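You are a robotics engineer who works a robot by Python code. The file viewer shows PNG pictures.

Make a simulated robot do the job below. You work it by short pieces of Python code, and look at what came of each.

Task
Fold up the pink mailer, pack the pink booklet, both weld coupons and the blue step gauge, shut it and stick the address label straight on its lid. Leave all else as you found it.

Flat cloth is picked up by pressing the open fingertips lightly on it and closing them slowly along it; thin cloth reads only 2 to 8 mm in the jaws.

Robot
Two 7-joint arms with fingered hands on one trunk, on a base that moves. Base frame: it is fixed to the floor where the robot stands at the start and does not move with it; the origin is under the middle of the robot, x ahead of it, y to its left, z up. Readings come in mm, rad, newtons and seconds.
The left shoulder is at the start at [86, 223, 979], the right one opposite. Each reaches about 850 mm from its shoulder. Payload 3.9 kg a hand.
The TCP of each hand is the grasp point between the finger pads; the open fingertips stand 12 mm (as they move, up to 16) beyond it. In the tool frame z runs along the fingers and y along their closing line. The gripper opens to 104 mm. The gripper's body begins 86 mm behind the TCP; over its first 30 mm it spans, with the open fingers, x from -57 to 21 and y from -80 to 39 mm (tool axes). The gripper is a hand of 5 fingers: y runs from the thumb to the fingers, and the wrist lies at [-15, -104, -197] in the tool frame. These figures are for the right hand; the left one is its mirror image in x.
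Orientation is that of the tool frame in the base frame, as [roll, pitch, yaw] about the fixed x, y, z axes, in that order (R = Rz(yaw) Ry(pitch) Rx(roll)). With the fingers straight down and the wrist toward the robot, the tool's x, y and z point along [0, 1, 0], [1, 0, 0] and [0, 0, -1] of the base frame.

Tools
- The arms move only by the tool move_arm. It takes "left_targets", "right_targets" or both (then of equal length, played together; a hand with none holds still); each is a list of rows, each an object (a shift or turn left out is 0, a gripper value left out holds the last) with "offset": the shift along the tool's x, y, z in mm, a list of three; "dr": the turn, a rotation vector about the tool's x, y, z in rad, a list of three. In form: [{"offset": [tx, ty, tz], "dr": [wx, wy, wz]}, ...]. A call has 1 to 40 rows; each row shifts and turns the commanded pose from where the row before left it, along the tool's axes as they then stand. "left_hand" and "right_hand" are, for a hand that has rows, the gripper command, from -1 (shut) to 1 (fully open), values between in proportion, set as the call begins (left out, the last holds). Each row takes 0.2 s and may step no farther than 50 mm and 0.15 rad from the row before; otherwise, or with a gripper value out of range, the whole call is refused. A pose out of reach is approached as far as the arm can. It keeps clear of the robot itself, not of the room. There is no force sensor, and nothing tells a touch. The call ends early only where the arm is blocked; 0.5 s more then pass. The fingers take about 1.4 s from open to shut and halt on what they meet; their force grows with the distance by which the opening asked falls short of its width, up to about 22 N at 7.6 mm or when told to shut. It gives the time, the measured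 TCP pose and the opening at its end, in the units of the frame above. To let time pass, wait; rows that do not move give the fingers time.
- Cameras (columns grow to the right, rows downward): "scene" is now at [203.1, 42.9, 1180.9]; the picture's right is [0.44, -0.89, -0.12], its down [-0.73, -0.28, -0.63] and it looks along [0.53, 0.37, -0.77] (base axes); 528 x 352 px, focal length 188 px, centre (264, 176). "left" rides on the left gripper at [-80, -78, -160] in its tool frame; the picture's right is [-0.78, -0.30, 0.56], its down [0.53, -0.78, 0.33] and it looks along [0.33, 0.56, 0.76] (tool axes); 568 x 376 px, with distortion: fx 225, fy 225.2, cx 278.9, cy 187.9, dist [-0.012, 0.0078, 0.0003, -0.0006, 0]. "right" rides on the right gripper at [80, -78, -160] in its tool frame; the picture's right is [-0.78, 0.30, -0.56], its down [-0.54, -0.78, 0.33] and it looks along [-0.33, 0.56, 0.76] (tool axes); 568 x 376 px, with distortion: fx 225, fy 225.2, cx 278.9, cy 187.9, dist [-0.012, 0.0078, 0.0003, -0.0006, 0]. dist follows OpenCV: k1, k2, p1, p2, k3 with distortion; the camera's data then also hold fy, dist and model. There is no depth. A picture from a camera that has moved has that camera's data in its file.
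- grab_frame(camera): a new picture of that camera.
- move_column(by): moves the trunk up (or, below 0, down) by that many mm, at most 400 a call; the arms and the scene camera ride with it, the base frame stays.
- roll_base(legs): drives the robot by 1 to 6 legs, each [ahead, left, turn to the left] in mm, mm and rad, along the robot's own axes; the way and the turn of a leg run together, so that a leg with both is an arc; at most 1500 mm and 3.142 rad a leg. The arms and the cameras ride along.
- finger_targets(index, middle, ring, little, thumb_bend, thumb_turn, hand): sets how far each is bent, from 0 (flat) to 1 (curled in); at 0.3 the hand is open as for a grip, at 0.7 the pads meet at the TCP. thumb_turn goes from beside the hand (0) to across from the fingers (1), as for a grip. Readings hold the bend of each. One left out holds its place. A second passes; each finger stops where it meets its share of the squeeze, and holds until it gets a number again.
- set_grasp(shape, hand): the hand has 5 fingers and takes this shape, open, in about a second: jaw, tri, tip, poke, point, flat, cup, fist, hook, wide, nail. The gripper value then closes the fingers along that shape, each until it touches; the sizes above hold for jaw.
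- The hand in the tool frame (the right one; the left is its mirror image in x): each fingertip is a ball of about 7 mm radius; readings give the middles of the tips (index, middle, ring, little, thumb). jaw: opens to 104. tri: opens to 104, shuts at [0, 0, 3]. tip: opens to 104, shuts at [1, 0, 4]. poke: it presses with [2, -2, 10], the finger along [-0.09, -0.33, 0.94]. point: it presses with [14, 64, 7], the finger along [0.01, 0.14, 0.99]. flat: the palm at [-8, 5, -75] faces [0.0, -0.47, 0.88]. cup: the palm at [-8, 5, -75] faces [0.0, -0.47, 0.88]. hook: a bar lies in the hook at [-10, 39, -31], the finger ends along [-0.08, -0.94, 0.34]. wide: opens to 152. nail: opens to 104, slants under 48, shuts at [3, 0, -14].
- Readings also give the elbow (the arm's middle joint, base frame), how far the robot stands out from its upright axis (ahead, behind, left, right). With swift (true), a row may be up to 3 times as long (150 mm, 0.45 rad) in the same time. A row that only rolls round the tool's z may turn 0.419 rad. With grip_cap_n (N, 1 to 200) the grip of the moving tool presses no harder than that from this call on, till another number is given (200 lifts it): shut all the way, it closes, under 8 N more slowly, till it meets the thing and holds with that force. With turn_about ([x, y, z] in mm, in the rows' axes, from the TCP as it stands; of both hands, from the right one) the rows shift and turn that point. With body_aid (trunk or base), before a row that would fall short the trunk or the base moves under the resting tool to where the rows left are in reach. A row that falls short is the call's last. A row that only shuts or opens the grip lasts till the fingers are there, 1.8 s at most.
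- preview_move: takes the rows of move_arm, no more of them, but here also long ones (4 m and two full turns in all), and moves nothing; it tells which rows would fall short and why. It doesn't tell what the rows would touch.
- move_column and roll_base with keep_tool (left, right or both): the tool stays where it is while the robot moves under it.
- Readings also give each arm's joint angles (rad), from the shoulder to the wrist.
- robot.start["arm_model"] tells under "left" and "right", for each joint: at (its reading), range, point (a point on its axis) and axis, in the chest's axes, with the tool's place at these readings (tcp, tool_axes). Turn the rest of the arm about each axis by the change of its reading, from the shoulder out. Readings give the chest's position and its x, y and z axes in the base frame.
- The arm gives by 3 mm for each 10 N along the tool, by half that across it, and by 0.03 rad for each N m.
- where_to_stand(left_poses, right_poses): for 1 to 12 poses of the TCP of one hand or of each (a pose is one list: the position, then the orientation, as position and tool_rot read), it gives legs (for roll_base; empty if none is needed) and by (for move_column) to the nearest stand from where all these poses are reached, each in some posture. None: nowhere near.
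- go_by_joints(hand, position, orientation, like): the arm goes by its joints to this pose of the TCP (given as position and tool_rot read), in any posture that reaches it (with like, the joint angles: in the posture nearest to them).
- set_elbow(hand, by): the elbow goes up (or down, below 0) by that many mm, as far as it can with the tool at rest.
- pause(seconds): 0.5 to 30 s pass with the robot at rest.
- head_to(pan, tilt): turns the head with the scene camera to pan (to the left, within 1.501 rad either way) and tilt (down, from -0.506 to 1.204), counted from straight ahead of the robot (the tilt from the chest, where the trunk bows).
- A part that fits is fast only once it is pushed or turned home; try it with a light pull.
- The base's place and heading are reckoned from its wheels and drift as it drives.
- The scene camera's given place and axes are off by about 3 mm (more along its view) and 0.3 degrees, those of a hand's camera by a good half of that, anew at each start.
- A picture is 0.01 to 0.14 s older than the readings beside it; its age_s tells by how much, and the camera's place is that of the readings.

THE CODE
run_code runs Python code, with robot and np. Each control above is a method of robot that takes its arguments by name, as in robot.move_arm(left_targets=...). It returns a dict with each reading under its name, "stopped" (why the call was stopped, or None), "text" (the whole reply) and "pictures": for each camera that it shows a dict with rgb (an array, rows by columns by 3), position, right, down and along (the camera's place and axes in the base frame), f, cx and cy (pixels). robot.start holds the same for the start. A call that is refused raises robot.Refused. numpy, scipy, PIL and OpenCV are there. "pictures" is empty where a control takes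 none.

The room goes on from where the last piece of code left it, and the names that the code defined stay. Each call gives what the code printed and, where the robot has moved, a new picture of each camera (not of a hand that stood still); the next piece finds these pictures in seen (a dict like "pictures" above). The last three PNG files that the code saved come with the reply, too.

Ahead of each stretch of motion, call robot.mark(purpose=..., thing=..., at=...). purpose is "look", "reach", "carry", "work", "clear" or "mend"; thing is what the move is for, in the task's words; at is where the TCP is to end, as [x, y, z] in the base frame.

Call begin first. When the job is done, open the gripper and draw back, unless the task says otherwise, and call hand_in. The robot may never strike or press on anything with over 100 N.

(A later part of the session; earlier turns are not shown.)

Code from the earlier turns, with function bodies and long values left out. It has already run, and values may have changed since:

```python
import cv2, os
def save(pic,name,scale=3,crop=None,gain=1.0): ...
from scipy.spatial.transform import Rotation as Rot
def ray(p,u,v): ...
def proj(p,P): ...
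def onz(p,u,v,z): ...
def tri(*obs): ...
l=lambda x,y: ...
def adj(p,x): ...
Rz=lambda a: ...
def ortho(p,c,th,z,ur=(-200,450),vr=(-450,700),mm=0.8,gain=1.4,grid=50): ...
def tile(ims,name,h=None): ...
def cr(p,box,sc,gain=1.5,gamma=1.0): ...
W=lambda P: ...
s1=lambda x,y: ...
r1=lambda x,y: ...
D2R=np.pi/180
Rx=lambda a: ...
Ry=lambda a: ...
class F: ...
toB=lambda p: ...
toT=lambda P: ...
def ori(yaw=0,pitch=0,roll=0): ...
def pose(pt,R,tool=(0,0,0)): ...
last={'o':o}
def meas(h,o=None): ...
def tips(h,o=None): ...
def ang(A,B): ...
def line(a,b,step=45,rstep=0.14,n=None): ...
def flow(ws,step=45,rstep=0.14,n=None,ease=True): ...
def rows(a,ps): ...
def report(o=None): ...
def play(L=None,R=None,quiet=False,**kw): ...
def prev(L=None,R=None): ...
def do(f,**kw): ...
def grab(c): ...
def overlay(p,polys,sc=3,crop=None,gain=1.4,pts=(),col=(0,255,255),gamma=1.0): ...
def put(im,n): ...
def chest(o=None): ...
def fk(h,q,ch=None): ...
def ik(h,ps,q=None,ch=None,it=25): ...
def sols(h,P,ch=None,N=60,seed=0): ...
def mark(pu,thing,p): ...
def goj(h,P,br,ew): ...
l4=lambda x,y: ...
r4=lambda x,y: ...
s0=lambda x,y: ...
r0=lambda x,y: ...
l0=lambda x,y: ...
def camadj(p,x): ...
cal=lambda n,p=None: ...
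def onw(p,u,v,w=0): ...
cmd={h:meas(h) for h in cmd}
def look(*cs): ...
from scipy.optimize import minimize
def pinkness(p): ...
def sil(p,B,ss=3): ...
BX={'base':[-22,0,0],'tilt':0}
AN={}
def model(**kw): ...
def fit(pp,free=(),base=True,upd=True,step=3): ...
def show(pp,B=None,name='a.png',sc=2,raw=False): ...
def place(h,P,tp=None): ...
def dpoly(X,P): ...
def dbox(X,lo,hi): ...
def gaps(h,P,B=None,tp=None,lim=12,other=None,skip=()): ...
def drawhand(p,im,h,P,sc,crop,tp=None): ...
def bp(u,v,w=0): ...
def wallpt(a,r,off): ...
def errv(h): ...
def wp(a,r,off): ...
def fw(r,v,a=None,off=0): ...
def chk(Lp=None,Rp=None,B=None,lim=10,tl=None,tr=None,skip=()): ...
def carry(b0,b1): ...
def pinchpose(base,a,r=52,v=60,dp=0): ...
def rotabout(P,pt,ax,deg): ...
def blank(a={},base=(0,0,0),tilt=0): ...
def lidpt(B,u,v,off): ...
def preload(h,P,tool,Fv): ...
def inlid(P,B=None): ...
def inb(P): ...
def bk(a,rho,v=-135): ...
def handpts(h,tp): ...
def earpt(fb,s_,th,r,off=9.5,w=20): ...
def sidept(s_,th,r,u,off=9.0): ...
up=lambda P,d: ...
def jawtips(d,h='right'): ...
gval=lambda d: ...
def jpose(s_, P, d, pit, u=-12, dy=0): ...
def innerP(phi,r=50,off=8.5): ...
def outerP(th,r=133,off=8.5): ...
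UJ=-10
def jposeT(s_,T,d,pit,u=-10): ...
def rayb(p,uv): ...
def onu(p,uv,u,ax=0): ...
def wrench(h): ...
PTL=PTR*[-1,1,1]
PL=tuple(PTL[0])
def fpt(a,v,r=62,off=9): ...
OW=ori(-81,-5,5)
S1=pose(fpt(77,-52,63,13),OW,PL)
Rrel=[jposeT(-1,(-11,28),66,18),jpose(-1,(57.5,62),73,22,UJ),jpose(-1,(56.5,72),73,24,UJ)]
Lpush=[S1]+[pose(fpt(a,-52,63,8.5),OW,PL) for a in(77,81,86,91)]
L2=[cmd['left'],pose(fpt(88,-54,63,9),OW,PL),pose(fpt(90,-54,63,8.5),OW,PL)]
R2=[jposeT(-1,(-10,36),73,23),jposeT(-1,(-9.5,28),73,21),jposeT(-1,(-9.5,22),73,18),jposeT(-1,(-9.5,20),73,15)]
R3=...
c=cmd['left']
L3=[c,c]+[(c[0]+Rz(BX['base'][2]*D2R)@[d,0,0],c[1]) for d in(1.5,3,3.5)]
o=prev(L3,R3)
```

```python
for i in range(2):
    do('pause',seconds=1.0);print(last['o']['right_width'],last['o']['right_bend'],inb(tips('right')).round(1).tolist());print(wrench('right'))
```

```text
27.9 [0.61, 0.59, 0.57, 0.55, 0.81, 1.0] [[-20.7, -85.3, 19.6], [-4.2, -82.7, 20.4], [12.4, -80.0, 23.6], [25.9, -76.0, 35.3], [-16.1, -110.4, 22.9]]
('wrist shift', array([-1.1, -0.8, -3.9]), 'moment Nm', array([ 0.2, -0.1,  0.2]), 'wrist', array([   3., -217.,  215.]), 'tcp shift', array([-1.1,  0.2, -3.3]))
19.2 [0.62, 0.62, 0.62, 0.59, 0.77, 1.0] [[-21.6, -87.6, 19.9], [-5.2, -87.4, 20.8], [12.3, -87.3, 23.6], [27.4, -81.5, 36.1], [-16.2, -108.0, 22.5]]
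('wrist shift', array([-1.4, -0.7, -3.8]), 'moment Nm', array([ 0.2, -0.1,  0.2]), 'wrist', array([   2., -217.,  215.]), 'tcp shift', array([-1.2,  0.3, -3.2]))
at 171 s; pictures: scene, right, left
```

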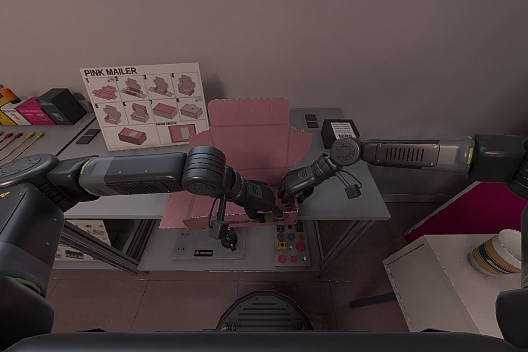

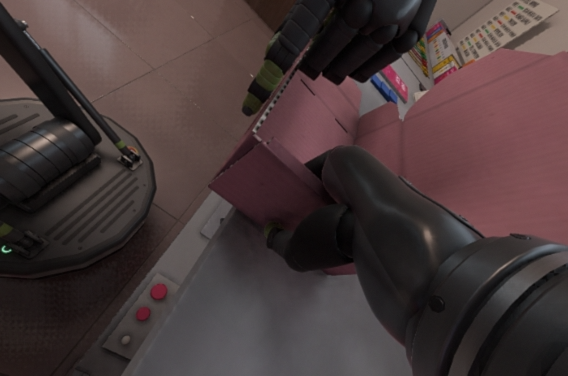

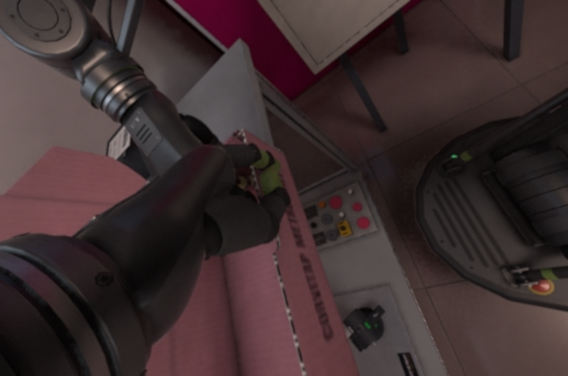

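```python
BX['base'][1]+=22;BX['base'][0]-=2
pp=look();fit(pp,free=['f','b']);show(pp);print(inb(tips('right')).round(1),inb(tips('left')).round(1)[0])
put(cr(pp['right'],(190,60,400,290),4.5,2.4,0.8),'b.png')
```

```text
base [-114.6   39.4    1.4] tilt 0.1 {'f': 92.4, 'fl': 0.0, 'b': 82.5, 'lid': -0.6, 'ebR': 91.0, 'efR': 91.0, 'oR': 90.0, 'iR': 180.0}
[[ -21.1 -112.6   19.9]
 [  -4.7 -111.6   20.8]
 [  12.7 -110.6   23.6]
 [  27.5 -104.    36.1]
 [ -14.7 -132.7   22.5]] [-91.  -80.2  63.8]
at 171 s; pictures: a.png, b.png
```

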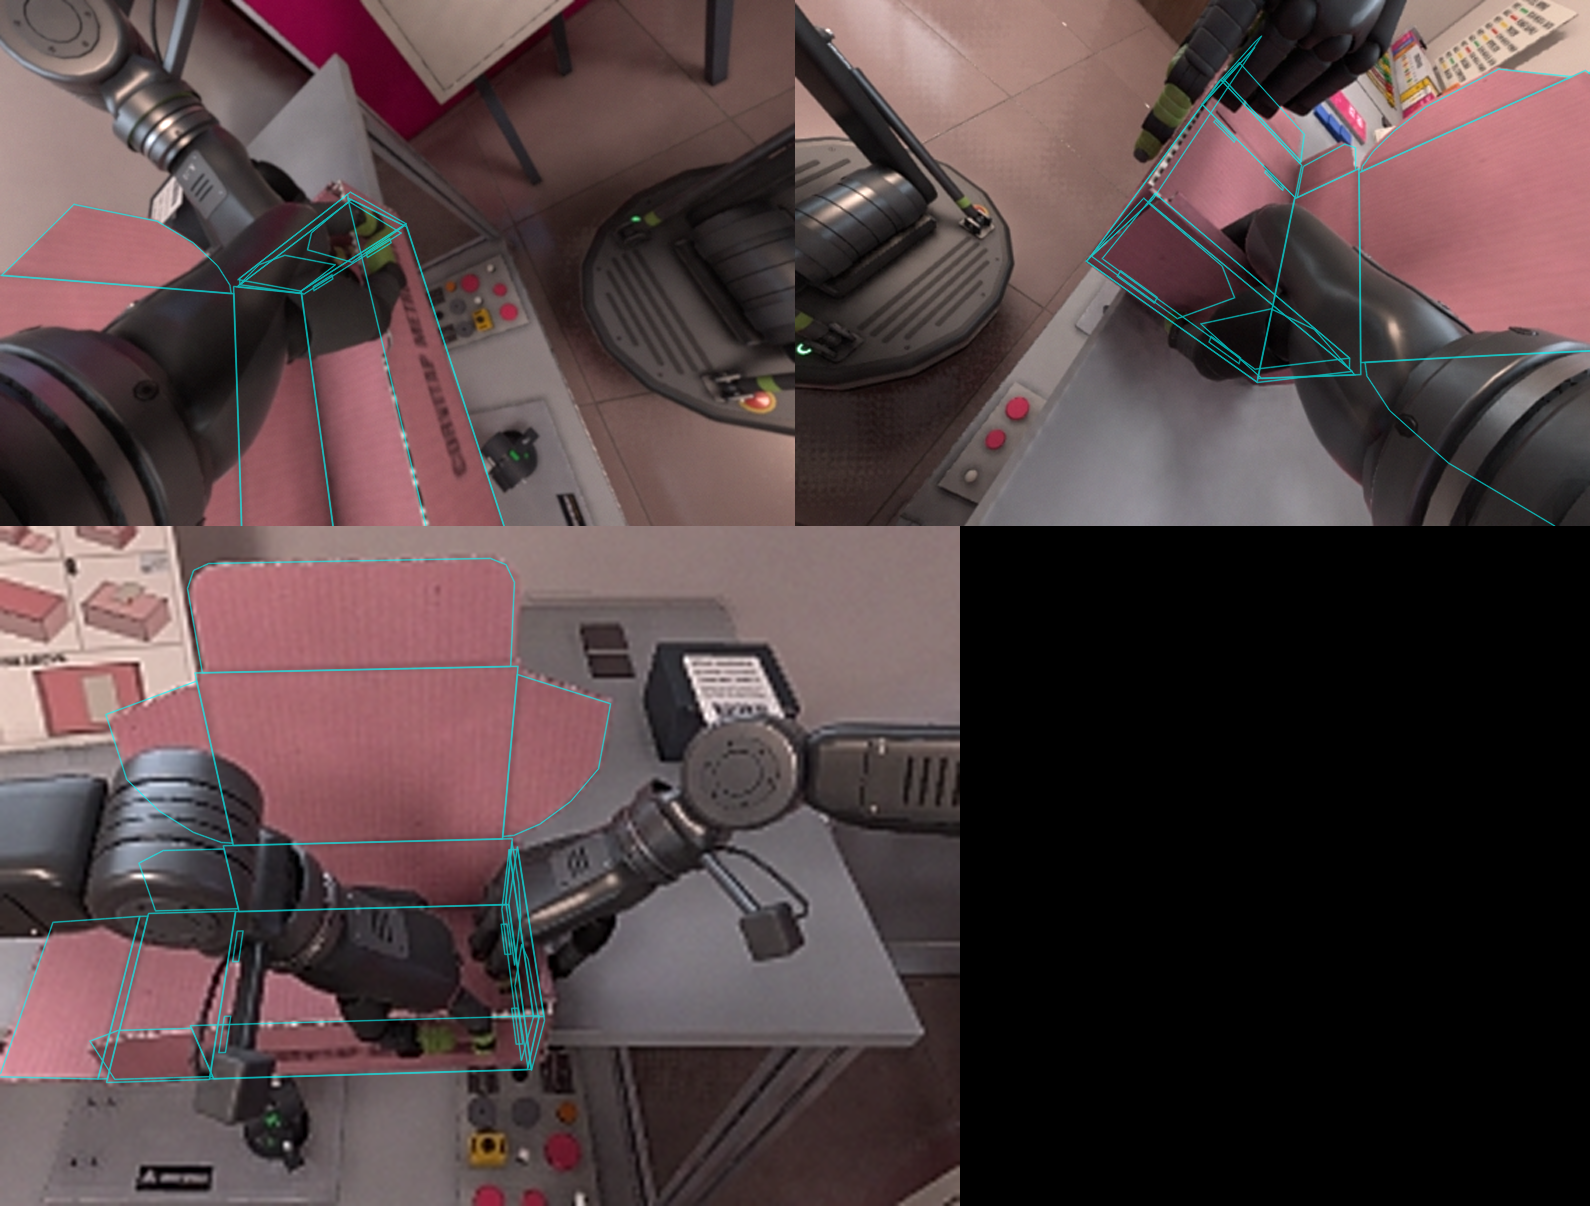

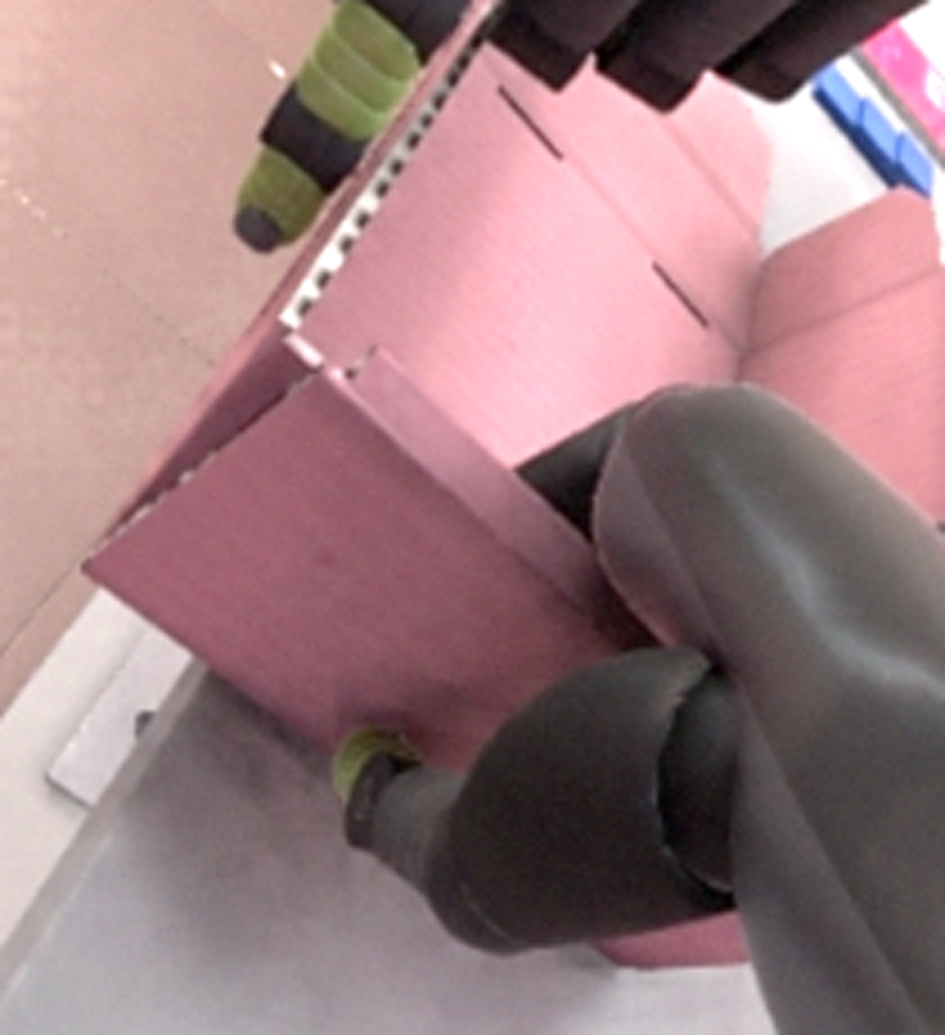

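```python
def xf(B,x):
    c=bp(0,0,0);Rm=Rot.from_rotvec(np.array(x[3:6])*D2R).as_matrix();return {k:(P-c)@Rm.T+c+x[:3] for k,P in B.items()}
def fit6(pp,free=(),x0=None):
    pk={k:pinkness(p) for k,p in pp.items()}
    def un(x):
        return xf(model(**{k:AN.get(k,0)+v for k,v in zip(free,x[6:])}),x[:6]*[1,1,1,.4,.4,.4])
    def cost(x):
        B=un(x);return sum((np.abs(cv2.GaussianBlur(sil(pp[k],B,2),(0,0),0.7)-pk[k][0])*pk[k][1]).sum() for k in pp)
    n=6+len(free);x=np.zeros(n);c0=cost(x)
    for s_ in(3,2,1): x=minimize(cost,x,method='Nelder-Mead',options=dict(initial_simplex=np.vstack([x,x+s_*np.eye(n)]),xatol=0.15,fatol=0.5,maxfev=60*n)).x
    print('shift',x[:3].round(1),'rot',(x[3:6]*.4).round(1),{k:round(AN.get(k,0)+v,1) for k,v in zip(free,x[6:])},'cost',round(c0),round(cost(x)));return un(x),x
AN.update(f=87,b=86)
B6,x6=fit6(pp,['b','oR']);show(pp,B6)
```

```text
shift [-2.5 -2.8  3. ] rot [-0.2  2.6  0.6] {'b': np.float64(84.1), 'oR': np.float64(98.1)} cost 43386 41088
at 171 s; pictures: a.png
```

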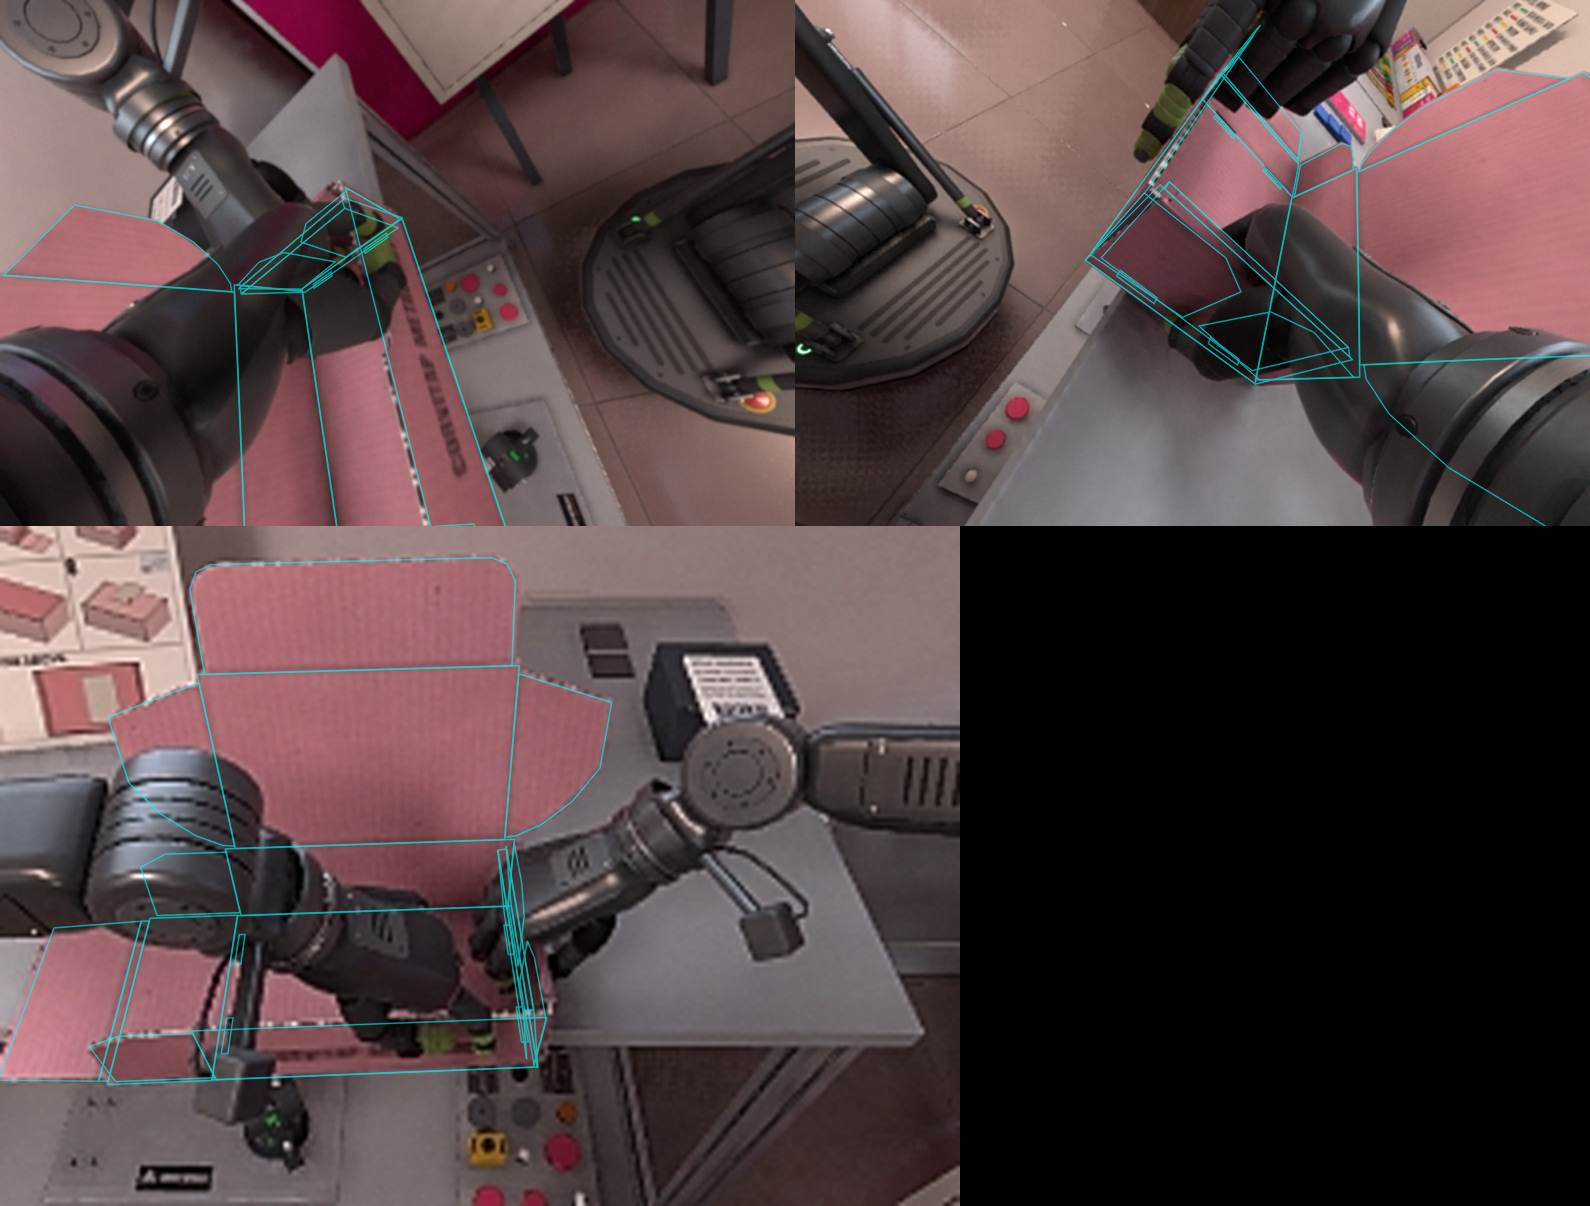

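```python
BX['base']=[-117.,37.,2.];AN.update(f=85,b=85,oR=90,iR=180,efR=90,ebR=90)
by=BX['base'][2]
c=cmd['left'];t=inb(c[0]+c[1]@np.array(PL));print(t)
E0=pose(bp(60,232,45),ori(by-84,14),PL)
ws=[c,pose(bp(-104,-72,100),ori(-82,-3,4),PL),pose(bp(-95,90,120),ori(-84,8,0),PL),pose(bp(-20,215,95),ori(by-84,13),PL),E0]
Lp=flow(ws,step=48);chk(Lp,None,model(),10,tl=PTL)
o=prev(Lp,None)
if 'short' not in o['text']:
    mark('reach','pink mailer: left back ear',E0)
    play(Lp,[cmd['right']],right_hand=gval(92));print(last['o']['right_bend'])
    pp=look();fit(pp,free=['f','b']);show(pp);print(inb(tips('right')).round(1),inb(tips('left')).round(1)[0])
    put(np.hstack([cr(pp['right'],(190,80,400,280),4.5,2.4,0.8),cr(pp['scene'],(250,165,325,240),12,2.0,0.8)]),'b.png')
```

```text
[-87.6 -74.1  63. ]
every row is in reach
left fingertips at the last pose, as now bent (base frame): [[341.0, 370.0, 929.0], [322.0, 453.0, 968.0], [333.0, 463.0, 971.0], [343.0, 470.0, 976.0], [320.0, 401.0, 947.0]]
left tcp [-60.1 329.8  27.9] err [ 0.5 -2.5 -2.1] rot err 0.003 w 96.0 elbow [-358.   516.1  259.6] q [1.096, 1.14, -1.286, 1.34, 2.327, -1.187, -1.529]
right tcp [-124.8  -91.7   22.6] err [-1.  -0.1 -2.8] rot err 0.007 w 74.7 elbow [-255.8 -438.3  329.7] q [1.611, 0.782, -1.963, 1.826, 2.086, -0.709, -0.984]
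t 174.7 stopped None ["left joints allow a turn about the tool's z of: [1.92, -0.873]", "right joints allow a turn about the tool's z of: [0.349, -2.618]"]
[0.4, 0.4, 0.41, 0.41, 0.42, 0.99]
base [-118.5   16.8    4.8] tilt 0.1 {'f': 86.0, 'fl': 0.0, 'b': 85.8, 'lid': -0.6, 'ebR': 90.0, 'efR': 90.0, 'oR': 90.0, 'iR': 180.0}
[[ -21.9  -61.4   19.9]
 [  -4.8  -60.9   19.1]
 [  11.3  -61.    25.1]
 [  26.7  -60.8   38.6]
 [ -14.4 -153.2   17.6]] [ 73.9 245.2  43.6]
at 175 s; pictures: scene, right, left, a.png, b.png
```

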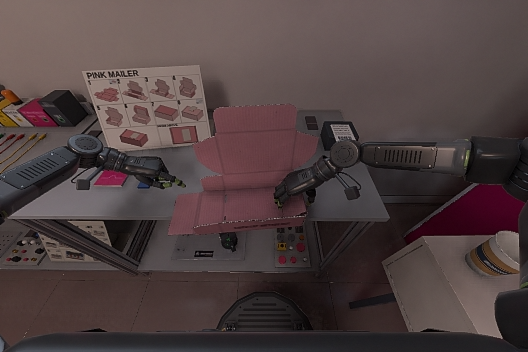

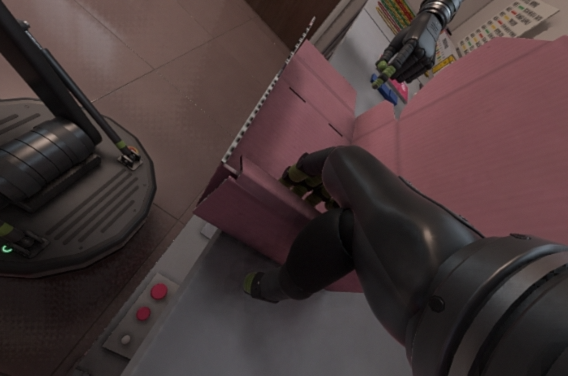

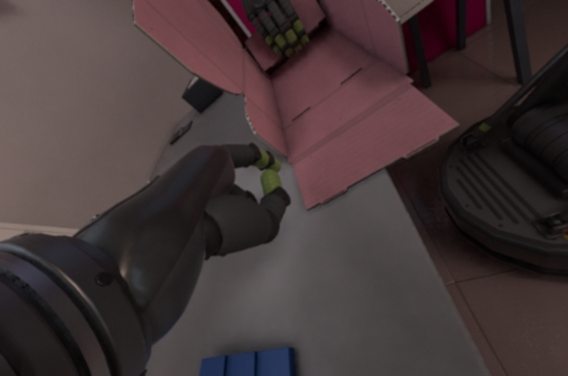

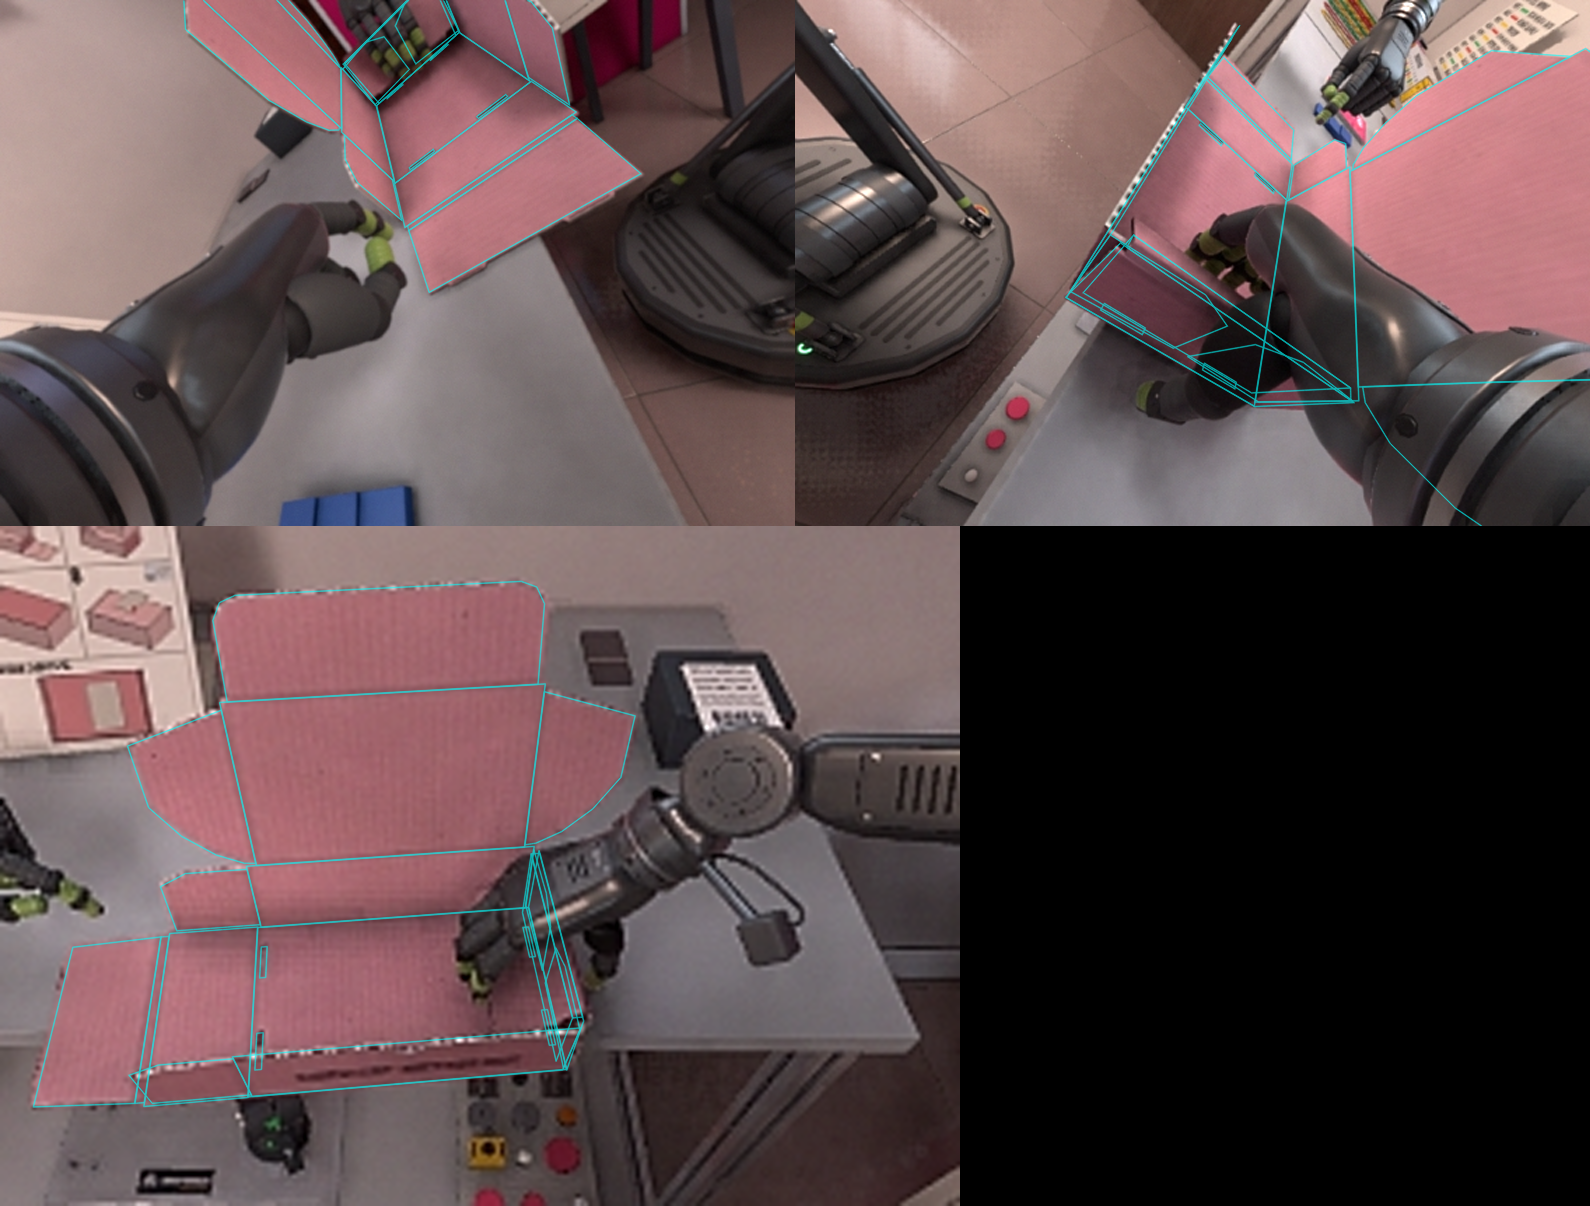

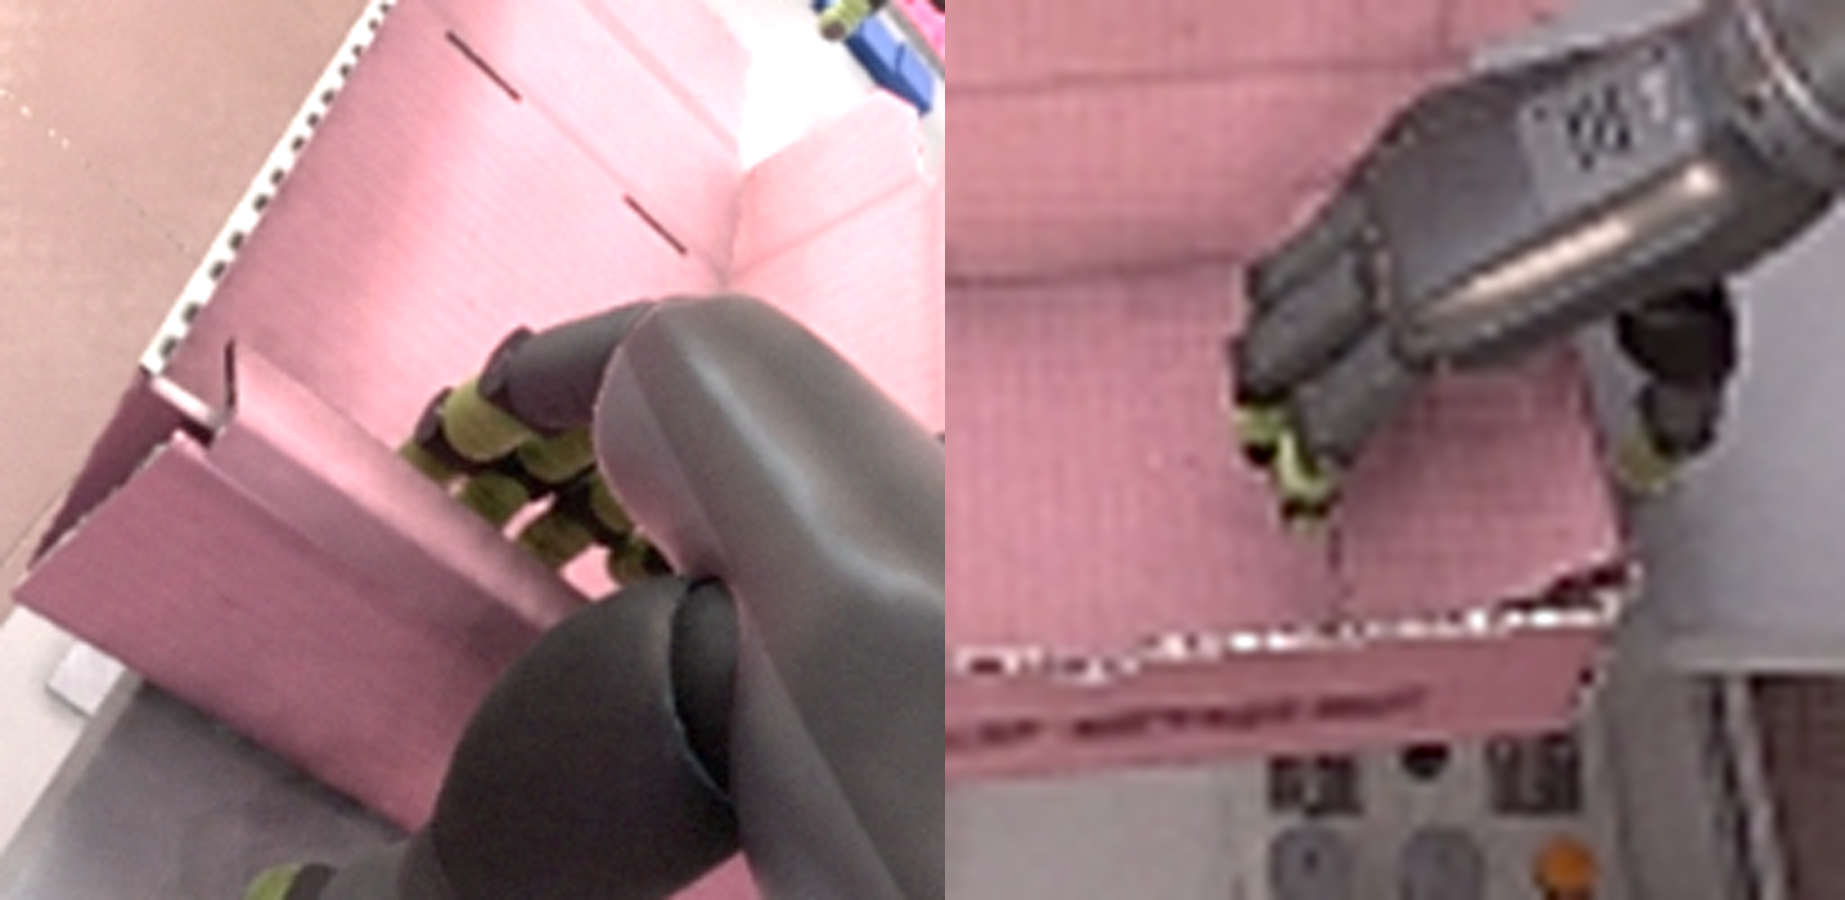

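```python
AN.update(f=83,b=86,oR=87,iR=143);by=BX['base'][2]
V0=pose(bp(-5,-5,38),ori(by-88,12),PL)
ws=[cmd['left'],pose(bp(20,190,100),ori(by-86,13),PL),pose(bp(-5,70,85),ori(by-88,12),PL),V0]
Lp=flow(ws,step=48);chk(Lp,None,model(),10,tl=PTL)
Rp=[jposeT(-1,(-24,22),84,3,-10),jposeT(-1,(-14,24),72,3,-10),jposeT(-1,(-10,25),66,3,-10)]
Rp+=[jposeT(-1,(-10,25-k*0.9),66-k*4.5,2,-10) for k in range(1,8)]
print(len(Lp),len(Rp))
o=prev(Lp,Rp)
if 'short' not in o['text']:
    mark('mend','pink mailer: right inner panel',Rp[-1])
    play(Lp,Rp,right_hand=-1,grip_cap_n=12,quiet=True)
    for i in range(4):
        print(last['o']['right_width'],last['o']['right_bend'])
        if last['o']['right_width']<20: break
        do('pause',seconds=0.7)
    report();AN.update(oR=90,iR=180);print(inb(tips('right')).round(1))
    BX['base'][1]+=-(inb(tips('right'))[4,1]*-1-129)
    pp=look();fit(pp,free=['b']);show(pp);print(inb(tips('right')).round(1))
    put(np.hstack([cr(pp['right'],(190,80,400,280),4.5,2.4,0.8),cr(pp['left'],(190,50,340,200),6,2.2,0.8)]),'b.png')
```

```text
9 10
every row is in reach
left fingertips at the last pose, as now bent (base frame): [[380.0, 107.0, 921.0], [363.0, 189.0, 964.0], [374.0, 199.0, 967.0], [385.0, 206.0, 972.0], [360.0, 138.0, 941.0]]
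right fingertips at the last pose, as now bent (base frame): [[397.0, 48.0, 902.0], [412.0, 56.0, 902.0], [428.0, 63.0, 906.0], [441.0, 70.0, 920.0], [443.0, -32.0, 900.0]]
35.1 [0.55, 0.61, 0.55, 0.48, 0.55, 1.0]
35.7 [0.56, 0.61, 0.55, 0.49, 0.54, 1.0]
35.7 [0.56, 0.61, 0.55, 0.5, 0.54, 1.0]
35.7 [0.56, 0.61, 0.55, 0.5, 0.54, 1.0]
left tcp [-119.6   71.2   24.1] err [-2.3 -1.8 -1. ] rot err 0.006 w 96.0 elbow [-291.5  464.   244.3] q [1.159, 0.864, -1.478, 1.885, 1.737, -0.686, -0.689]
right tcp [-119.4  -97.4   21.7] err [-0.4 -0.8 -1.6] rot err 0.002 w 35.7 elbow [-255.3 -436.   326.2] q [1.587, 0.782, -1.957, 1.798, 2.082, -0.709, -0.993]
t 180.6 stopped None []
[[ -16.6  -88.2   18.4]
 [   1.   -94.3   18.2]
 [  17.7  -87.2   22.5]
 [  31.3  -78.2   35. ]
 [  -9.9 -137.6   18.1]]
base [-108.6    8.4    4. ] tilt 0.1 {'f': 83.0, 'fl': 0.0, 'b': 90.7, 'lid': -0.6, 'ebR': 90.0, 'efR': 90.0, 'oR': 90.0, 'iR': 180.0}
[[ -24.6  -79.3   18.4]
 [  -6.9  -85.2   18.2]
 [   9.7  -77.9   22.5]
 [  23.2  -68.7   35. ]
 [ -17.  -128.6   18.1]]
at 181 s; pictures: scene, right, left, a.png, b.png
```

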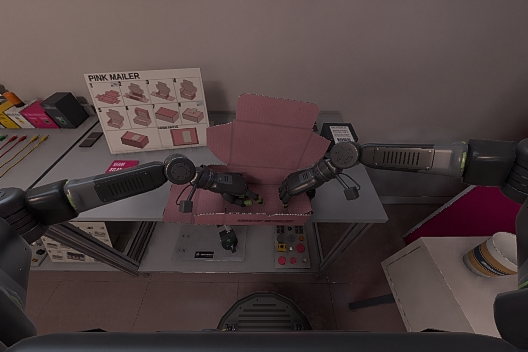

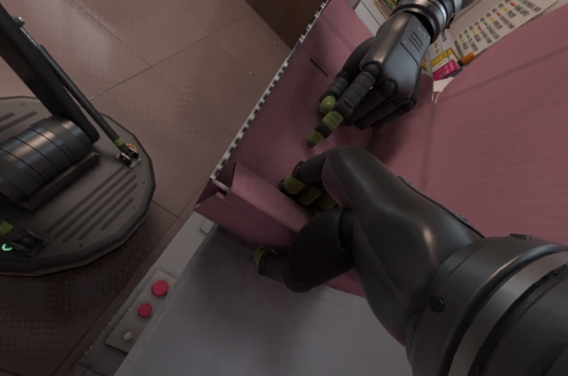

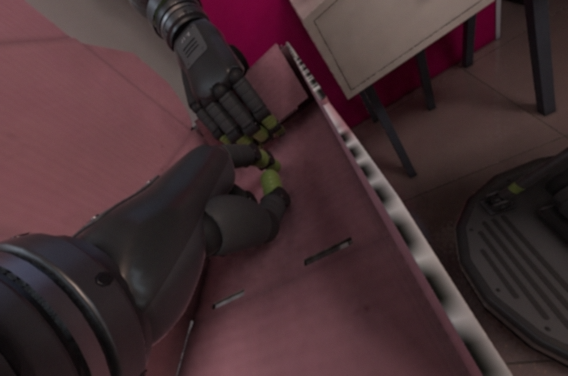

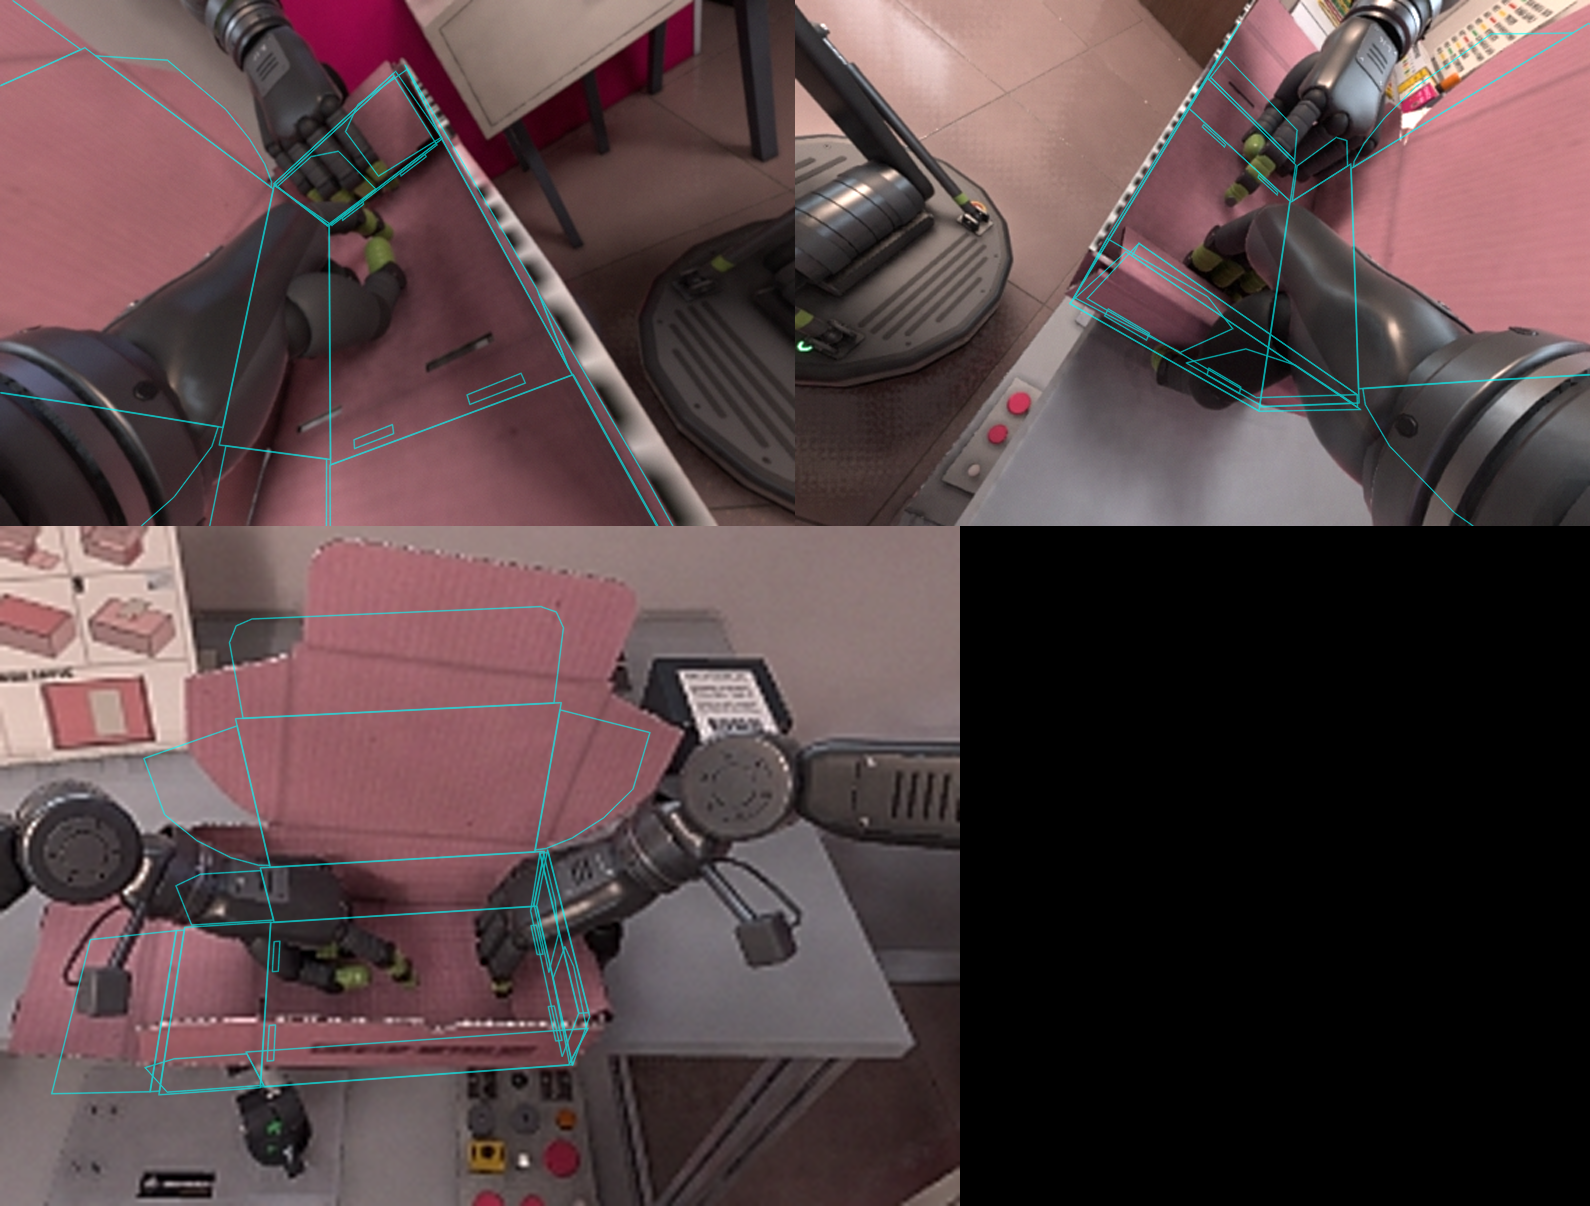

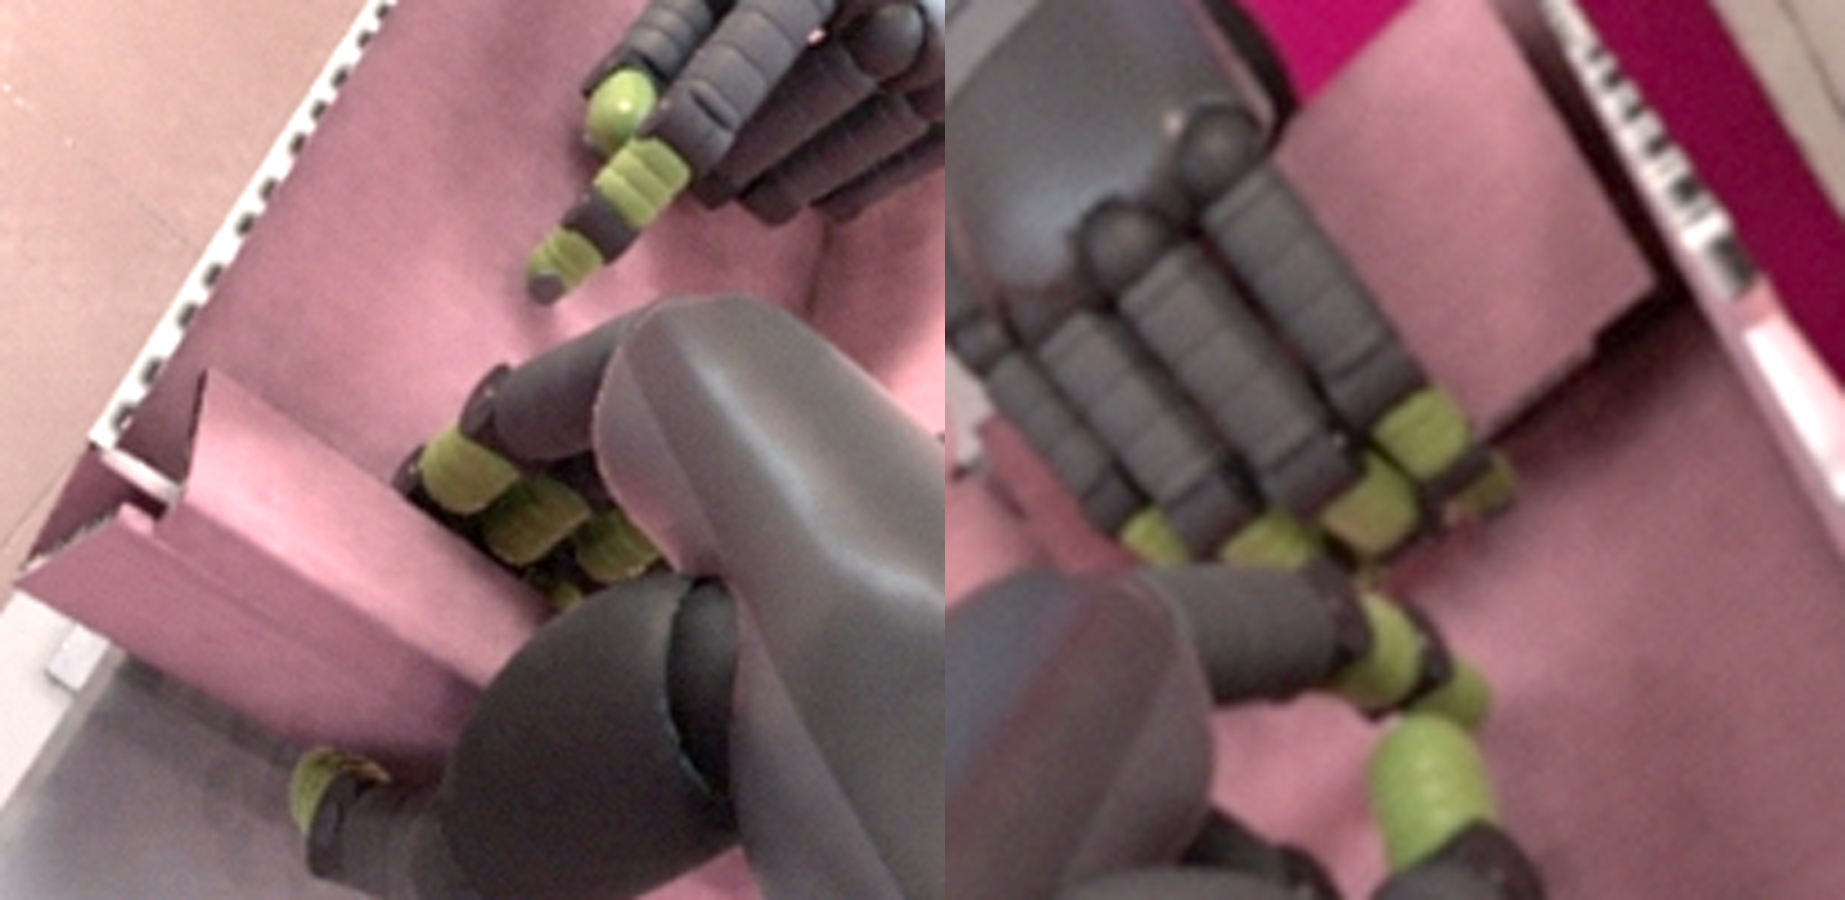

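```python
BX['base']=[-113.,10.,3.5];AN.update(b=86,f=83,oR=87,iR=135);by=BX['base'][2]
c=cmd['right'];print(inb(c[0]))
Rp=[c,jpose(-1,(52,26),76,6,-10),jpose(-1,(57,38),76,12,-10),jpose(-1,(58,50),76,18,-10),jpose(-1,(58,52),76,20,-10)]
for P in Rp: print(inb(P[0]).round(0))
HP=pose(bp(-6,5,7),ori(by-88,8),PL)
c=cmd['left'];Lp=[c,c,c]+line(c,HP,n=2)+[preload('left',HP,PL,(0,0,6)),preload('left',HP,PL,(0,0,11))]
chk([HP],None,model(),8,tl=PTL)
o=prev(Lp,Rp)
if 'short' not in o['text']:
    mark('mend','pink mailer: right inner panel',Rp[-1])
    play(Lp,Rp,right_hand=gval(76));print(last['o']['right_bend'],last['o']['left_bend'])
    pp=look();fit(pp,free=['b']);show(pp);print(inb(tips('right')).round(1),inb(tips('left')).round(1)[0]);print(wrench('left'),wrench('right'))
    put(np.hstack([cr(pp['right'],(190,80,400,280),4.5,2.4,0.8),cr(pp['left'],(190,20,340,170),6,2.2,0.8)]),'b.png')
```

```text
[ -12.4 -106.    23.3]
[ -12. -106.   23.]
[ -10. -106.   26.]
[ -10. -101.   34.]
[-10. -99.  42.]
[-10. -99.  43.]
0 ['L:floor-i3 -0', 'L:table-i3 2']
every row is in reach
left fingertips at the last pose, as now bent (base frame): [[379.0, 122.0, 875.0], [366.0, 199.0, 928.0], [378.0, 208.0, 932.0], [389.0, 214.0, 937.0], [360.0, 151.0, 900.0]]
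right fingertips at the last pose, as now bent (base frame): [[406.0, 38.0, 929.0], [424.0, 39.0, 927.0], [437.0, 51.0, 933.0], [448.0, 61.0, 948.0], [431.0, -3.0, 914.0]]
left tcp [-110.4   81.2   -6.9] err [ 1.3 -7.5  5.5] rot err 0.035 w 0.0 elbow [-283.7  450.3  243. ] q [1.154, 0.813, -1.52, 1.803, 1.679, -0.733, -0.703]
right tcp [-118.3  -92.5   42.4] err [-1.3 -3.  -0.3] rot err 0.007 w 62.8 elbow [-292.7 -464.6  285.6] q [1.337, 0.902, -1.71, 1.742, 2.395, -0.731, -1.377]
t 184.3 stopped None ["left joints allow a turn about the tool's z of: [2.793, -2.967]", "right joints allow a turn about the tool's z of: [0.698, -2.443]"]
[0.46, 0.48, 0.46, 0.48, 0.45, 0.99] [0.24, 1.0, 1.0, 1.0, 0.99, 0.88]
base [-109.6    4.5    4.8] tilt 0.1 {'f': 83.0, 'fl': 0.0, 'b': 86.9, 'lid': -0.6, 'ebR': 90.0, 'efR': 90.0, 'oR': 87.0, 'iR': 135.0}
[[ -23.2  -58.    51.7]
 [  -4.9  -61.    51.1]
 [  10.9  -60.4   56.6]
 [  25.3  -64.6   67.9]
 [ -17.1 -134.6   25.2]] [-8.7  8.9  2.7]
('wrist shift', array([ 0.1, -1. ,  1.2]), 'moment Nm', array([-1.2, -0.1,  0. ]), 'wrist', array([ 17., 202., 177.]), 'tcp shift', array([ 0.6, -7.6,  5.5])) ('wrist shift', array([-1.3, -2.9, -0.4]), 'moment Nm', array([ 0. , -0.1,  0.2]), 'wrist', array([  -5., -261.,  192.]), 'tcp shift', array([-1.6, -2.9, -0.3]))
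at 184 s; pictures: scene, right, left, a.png, b.png
```

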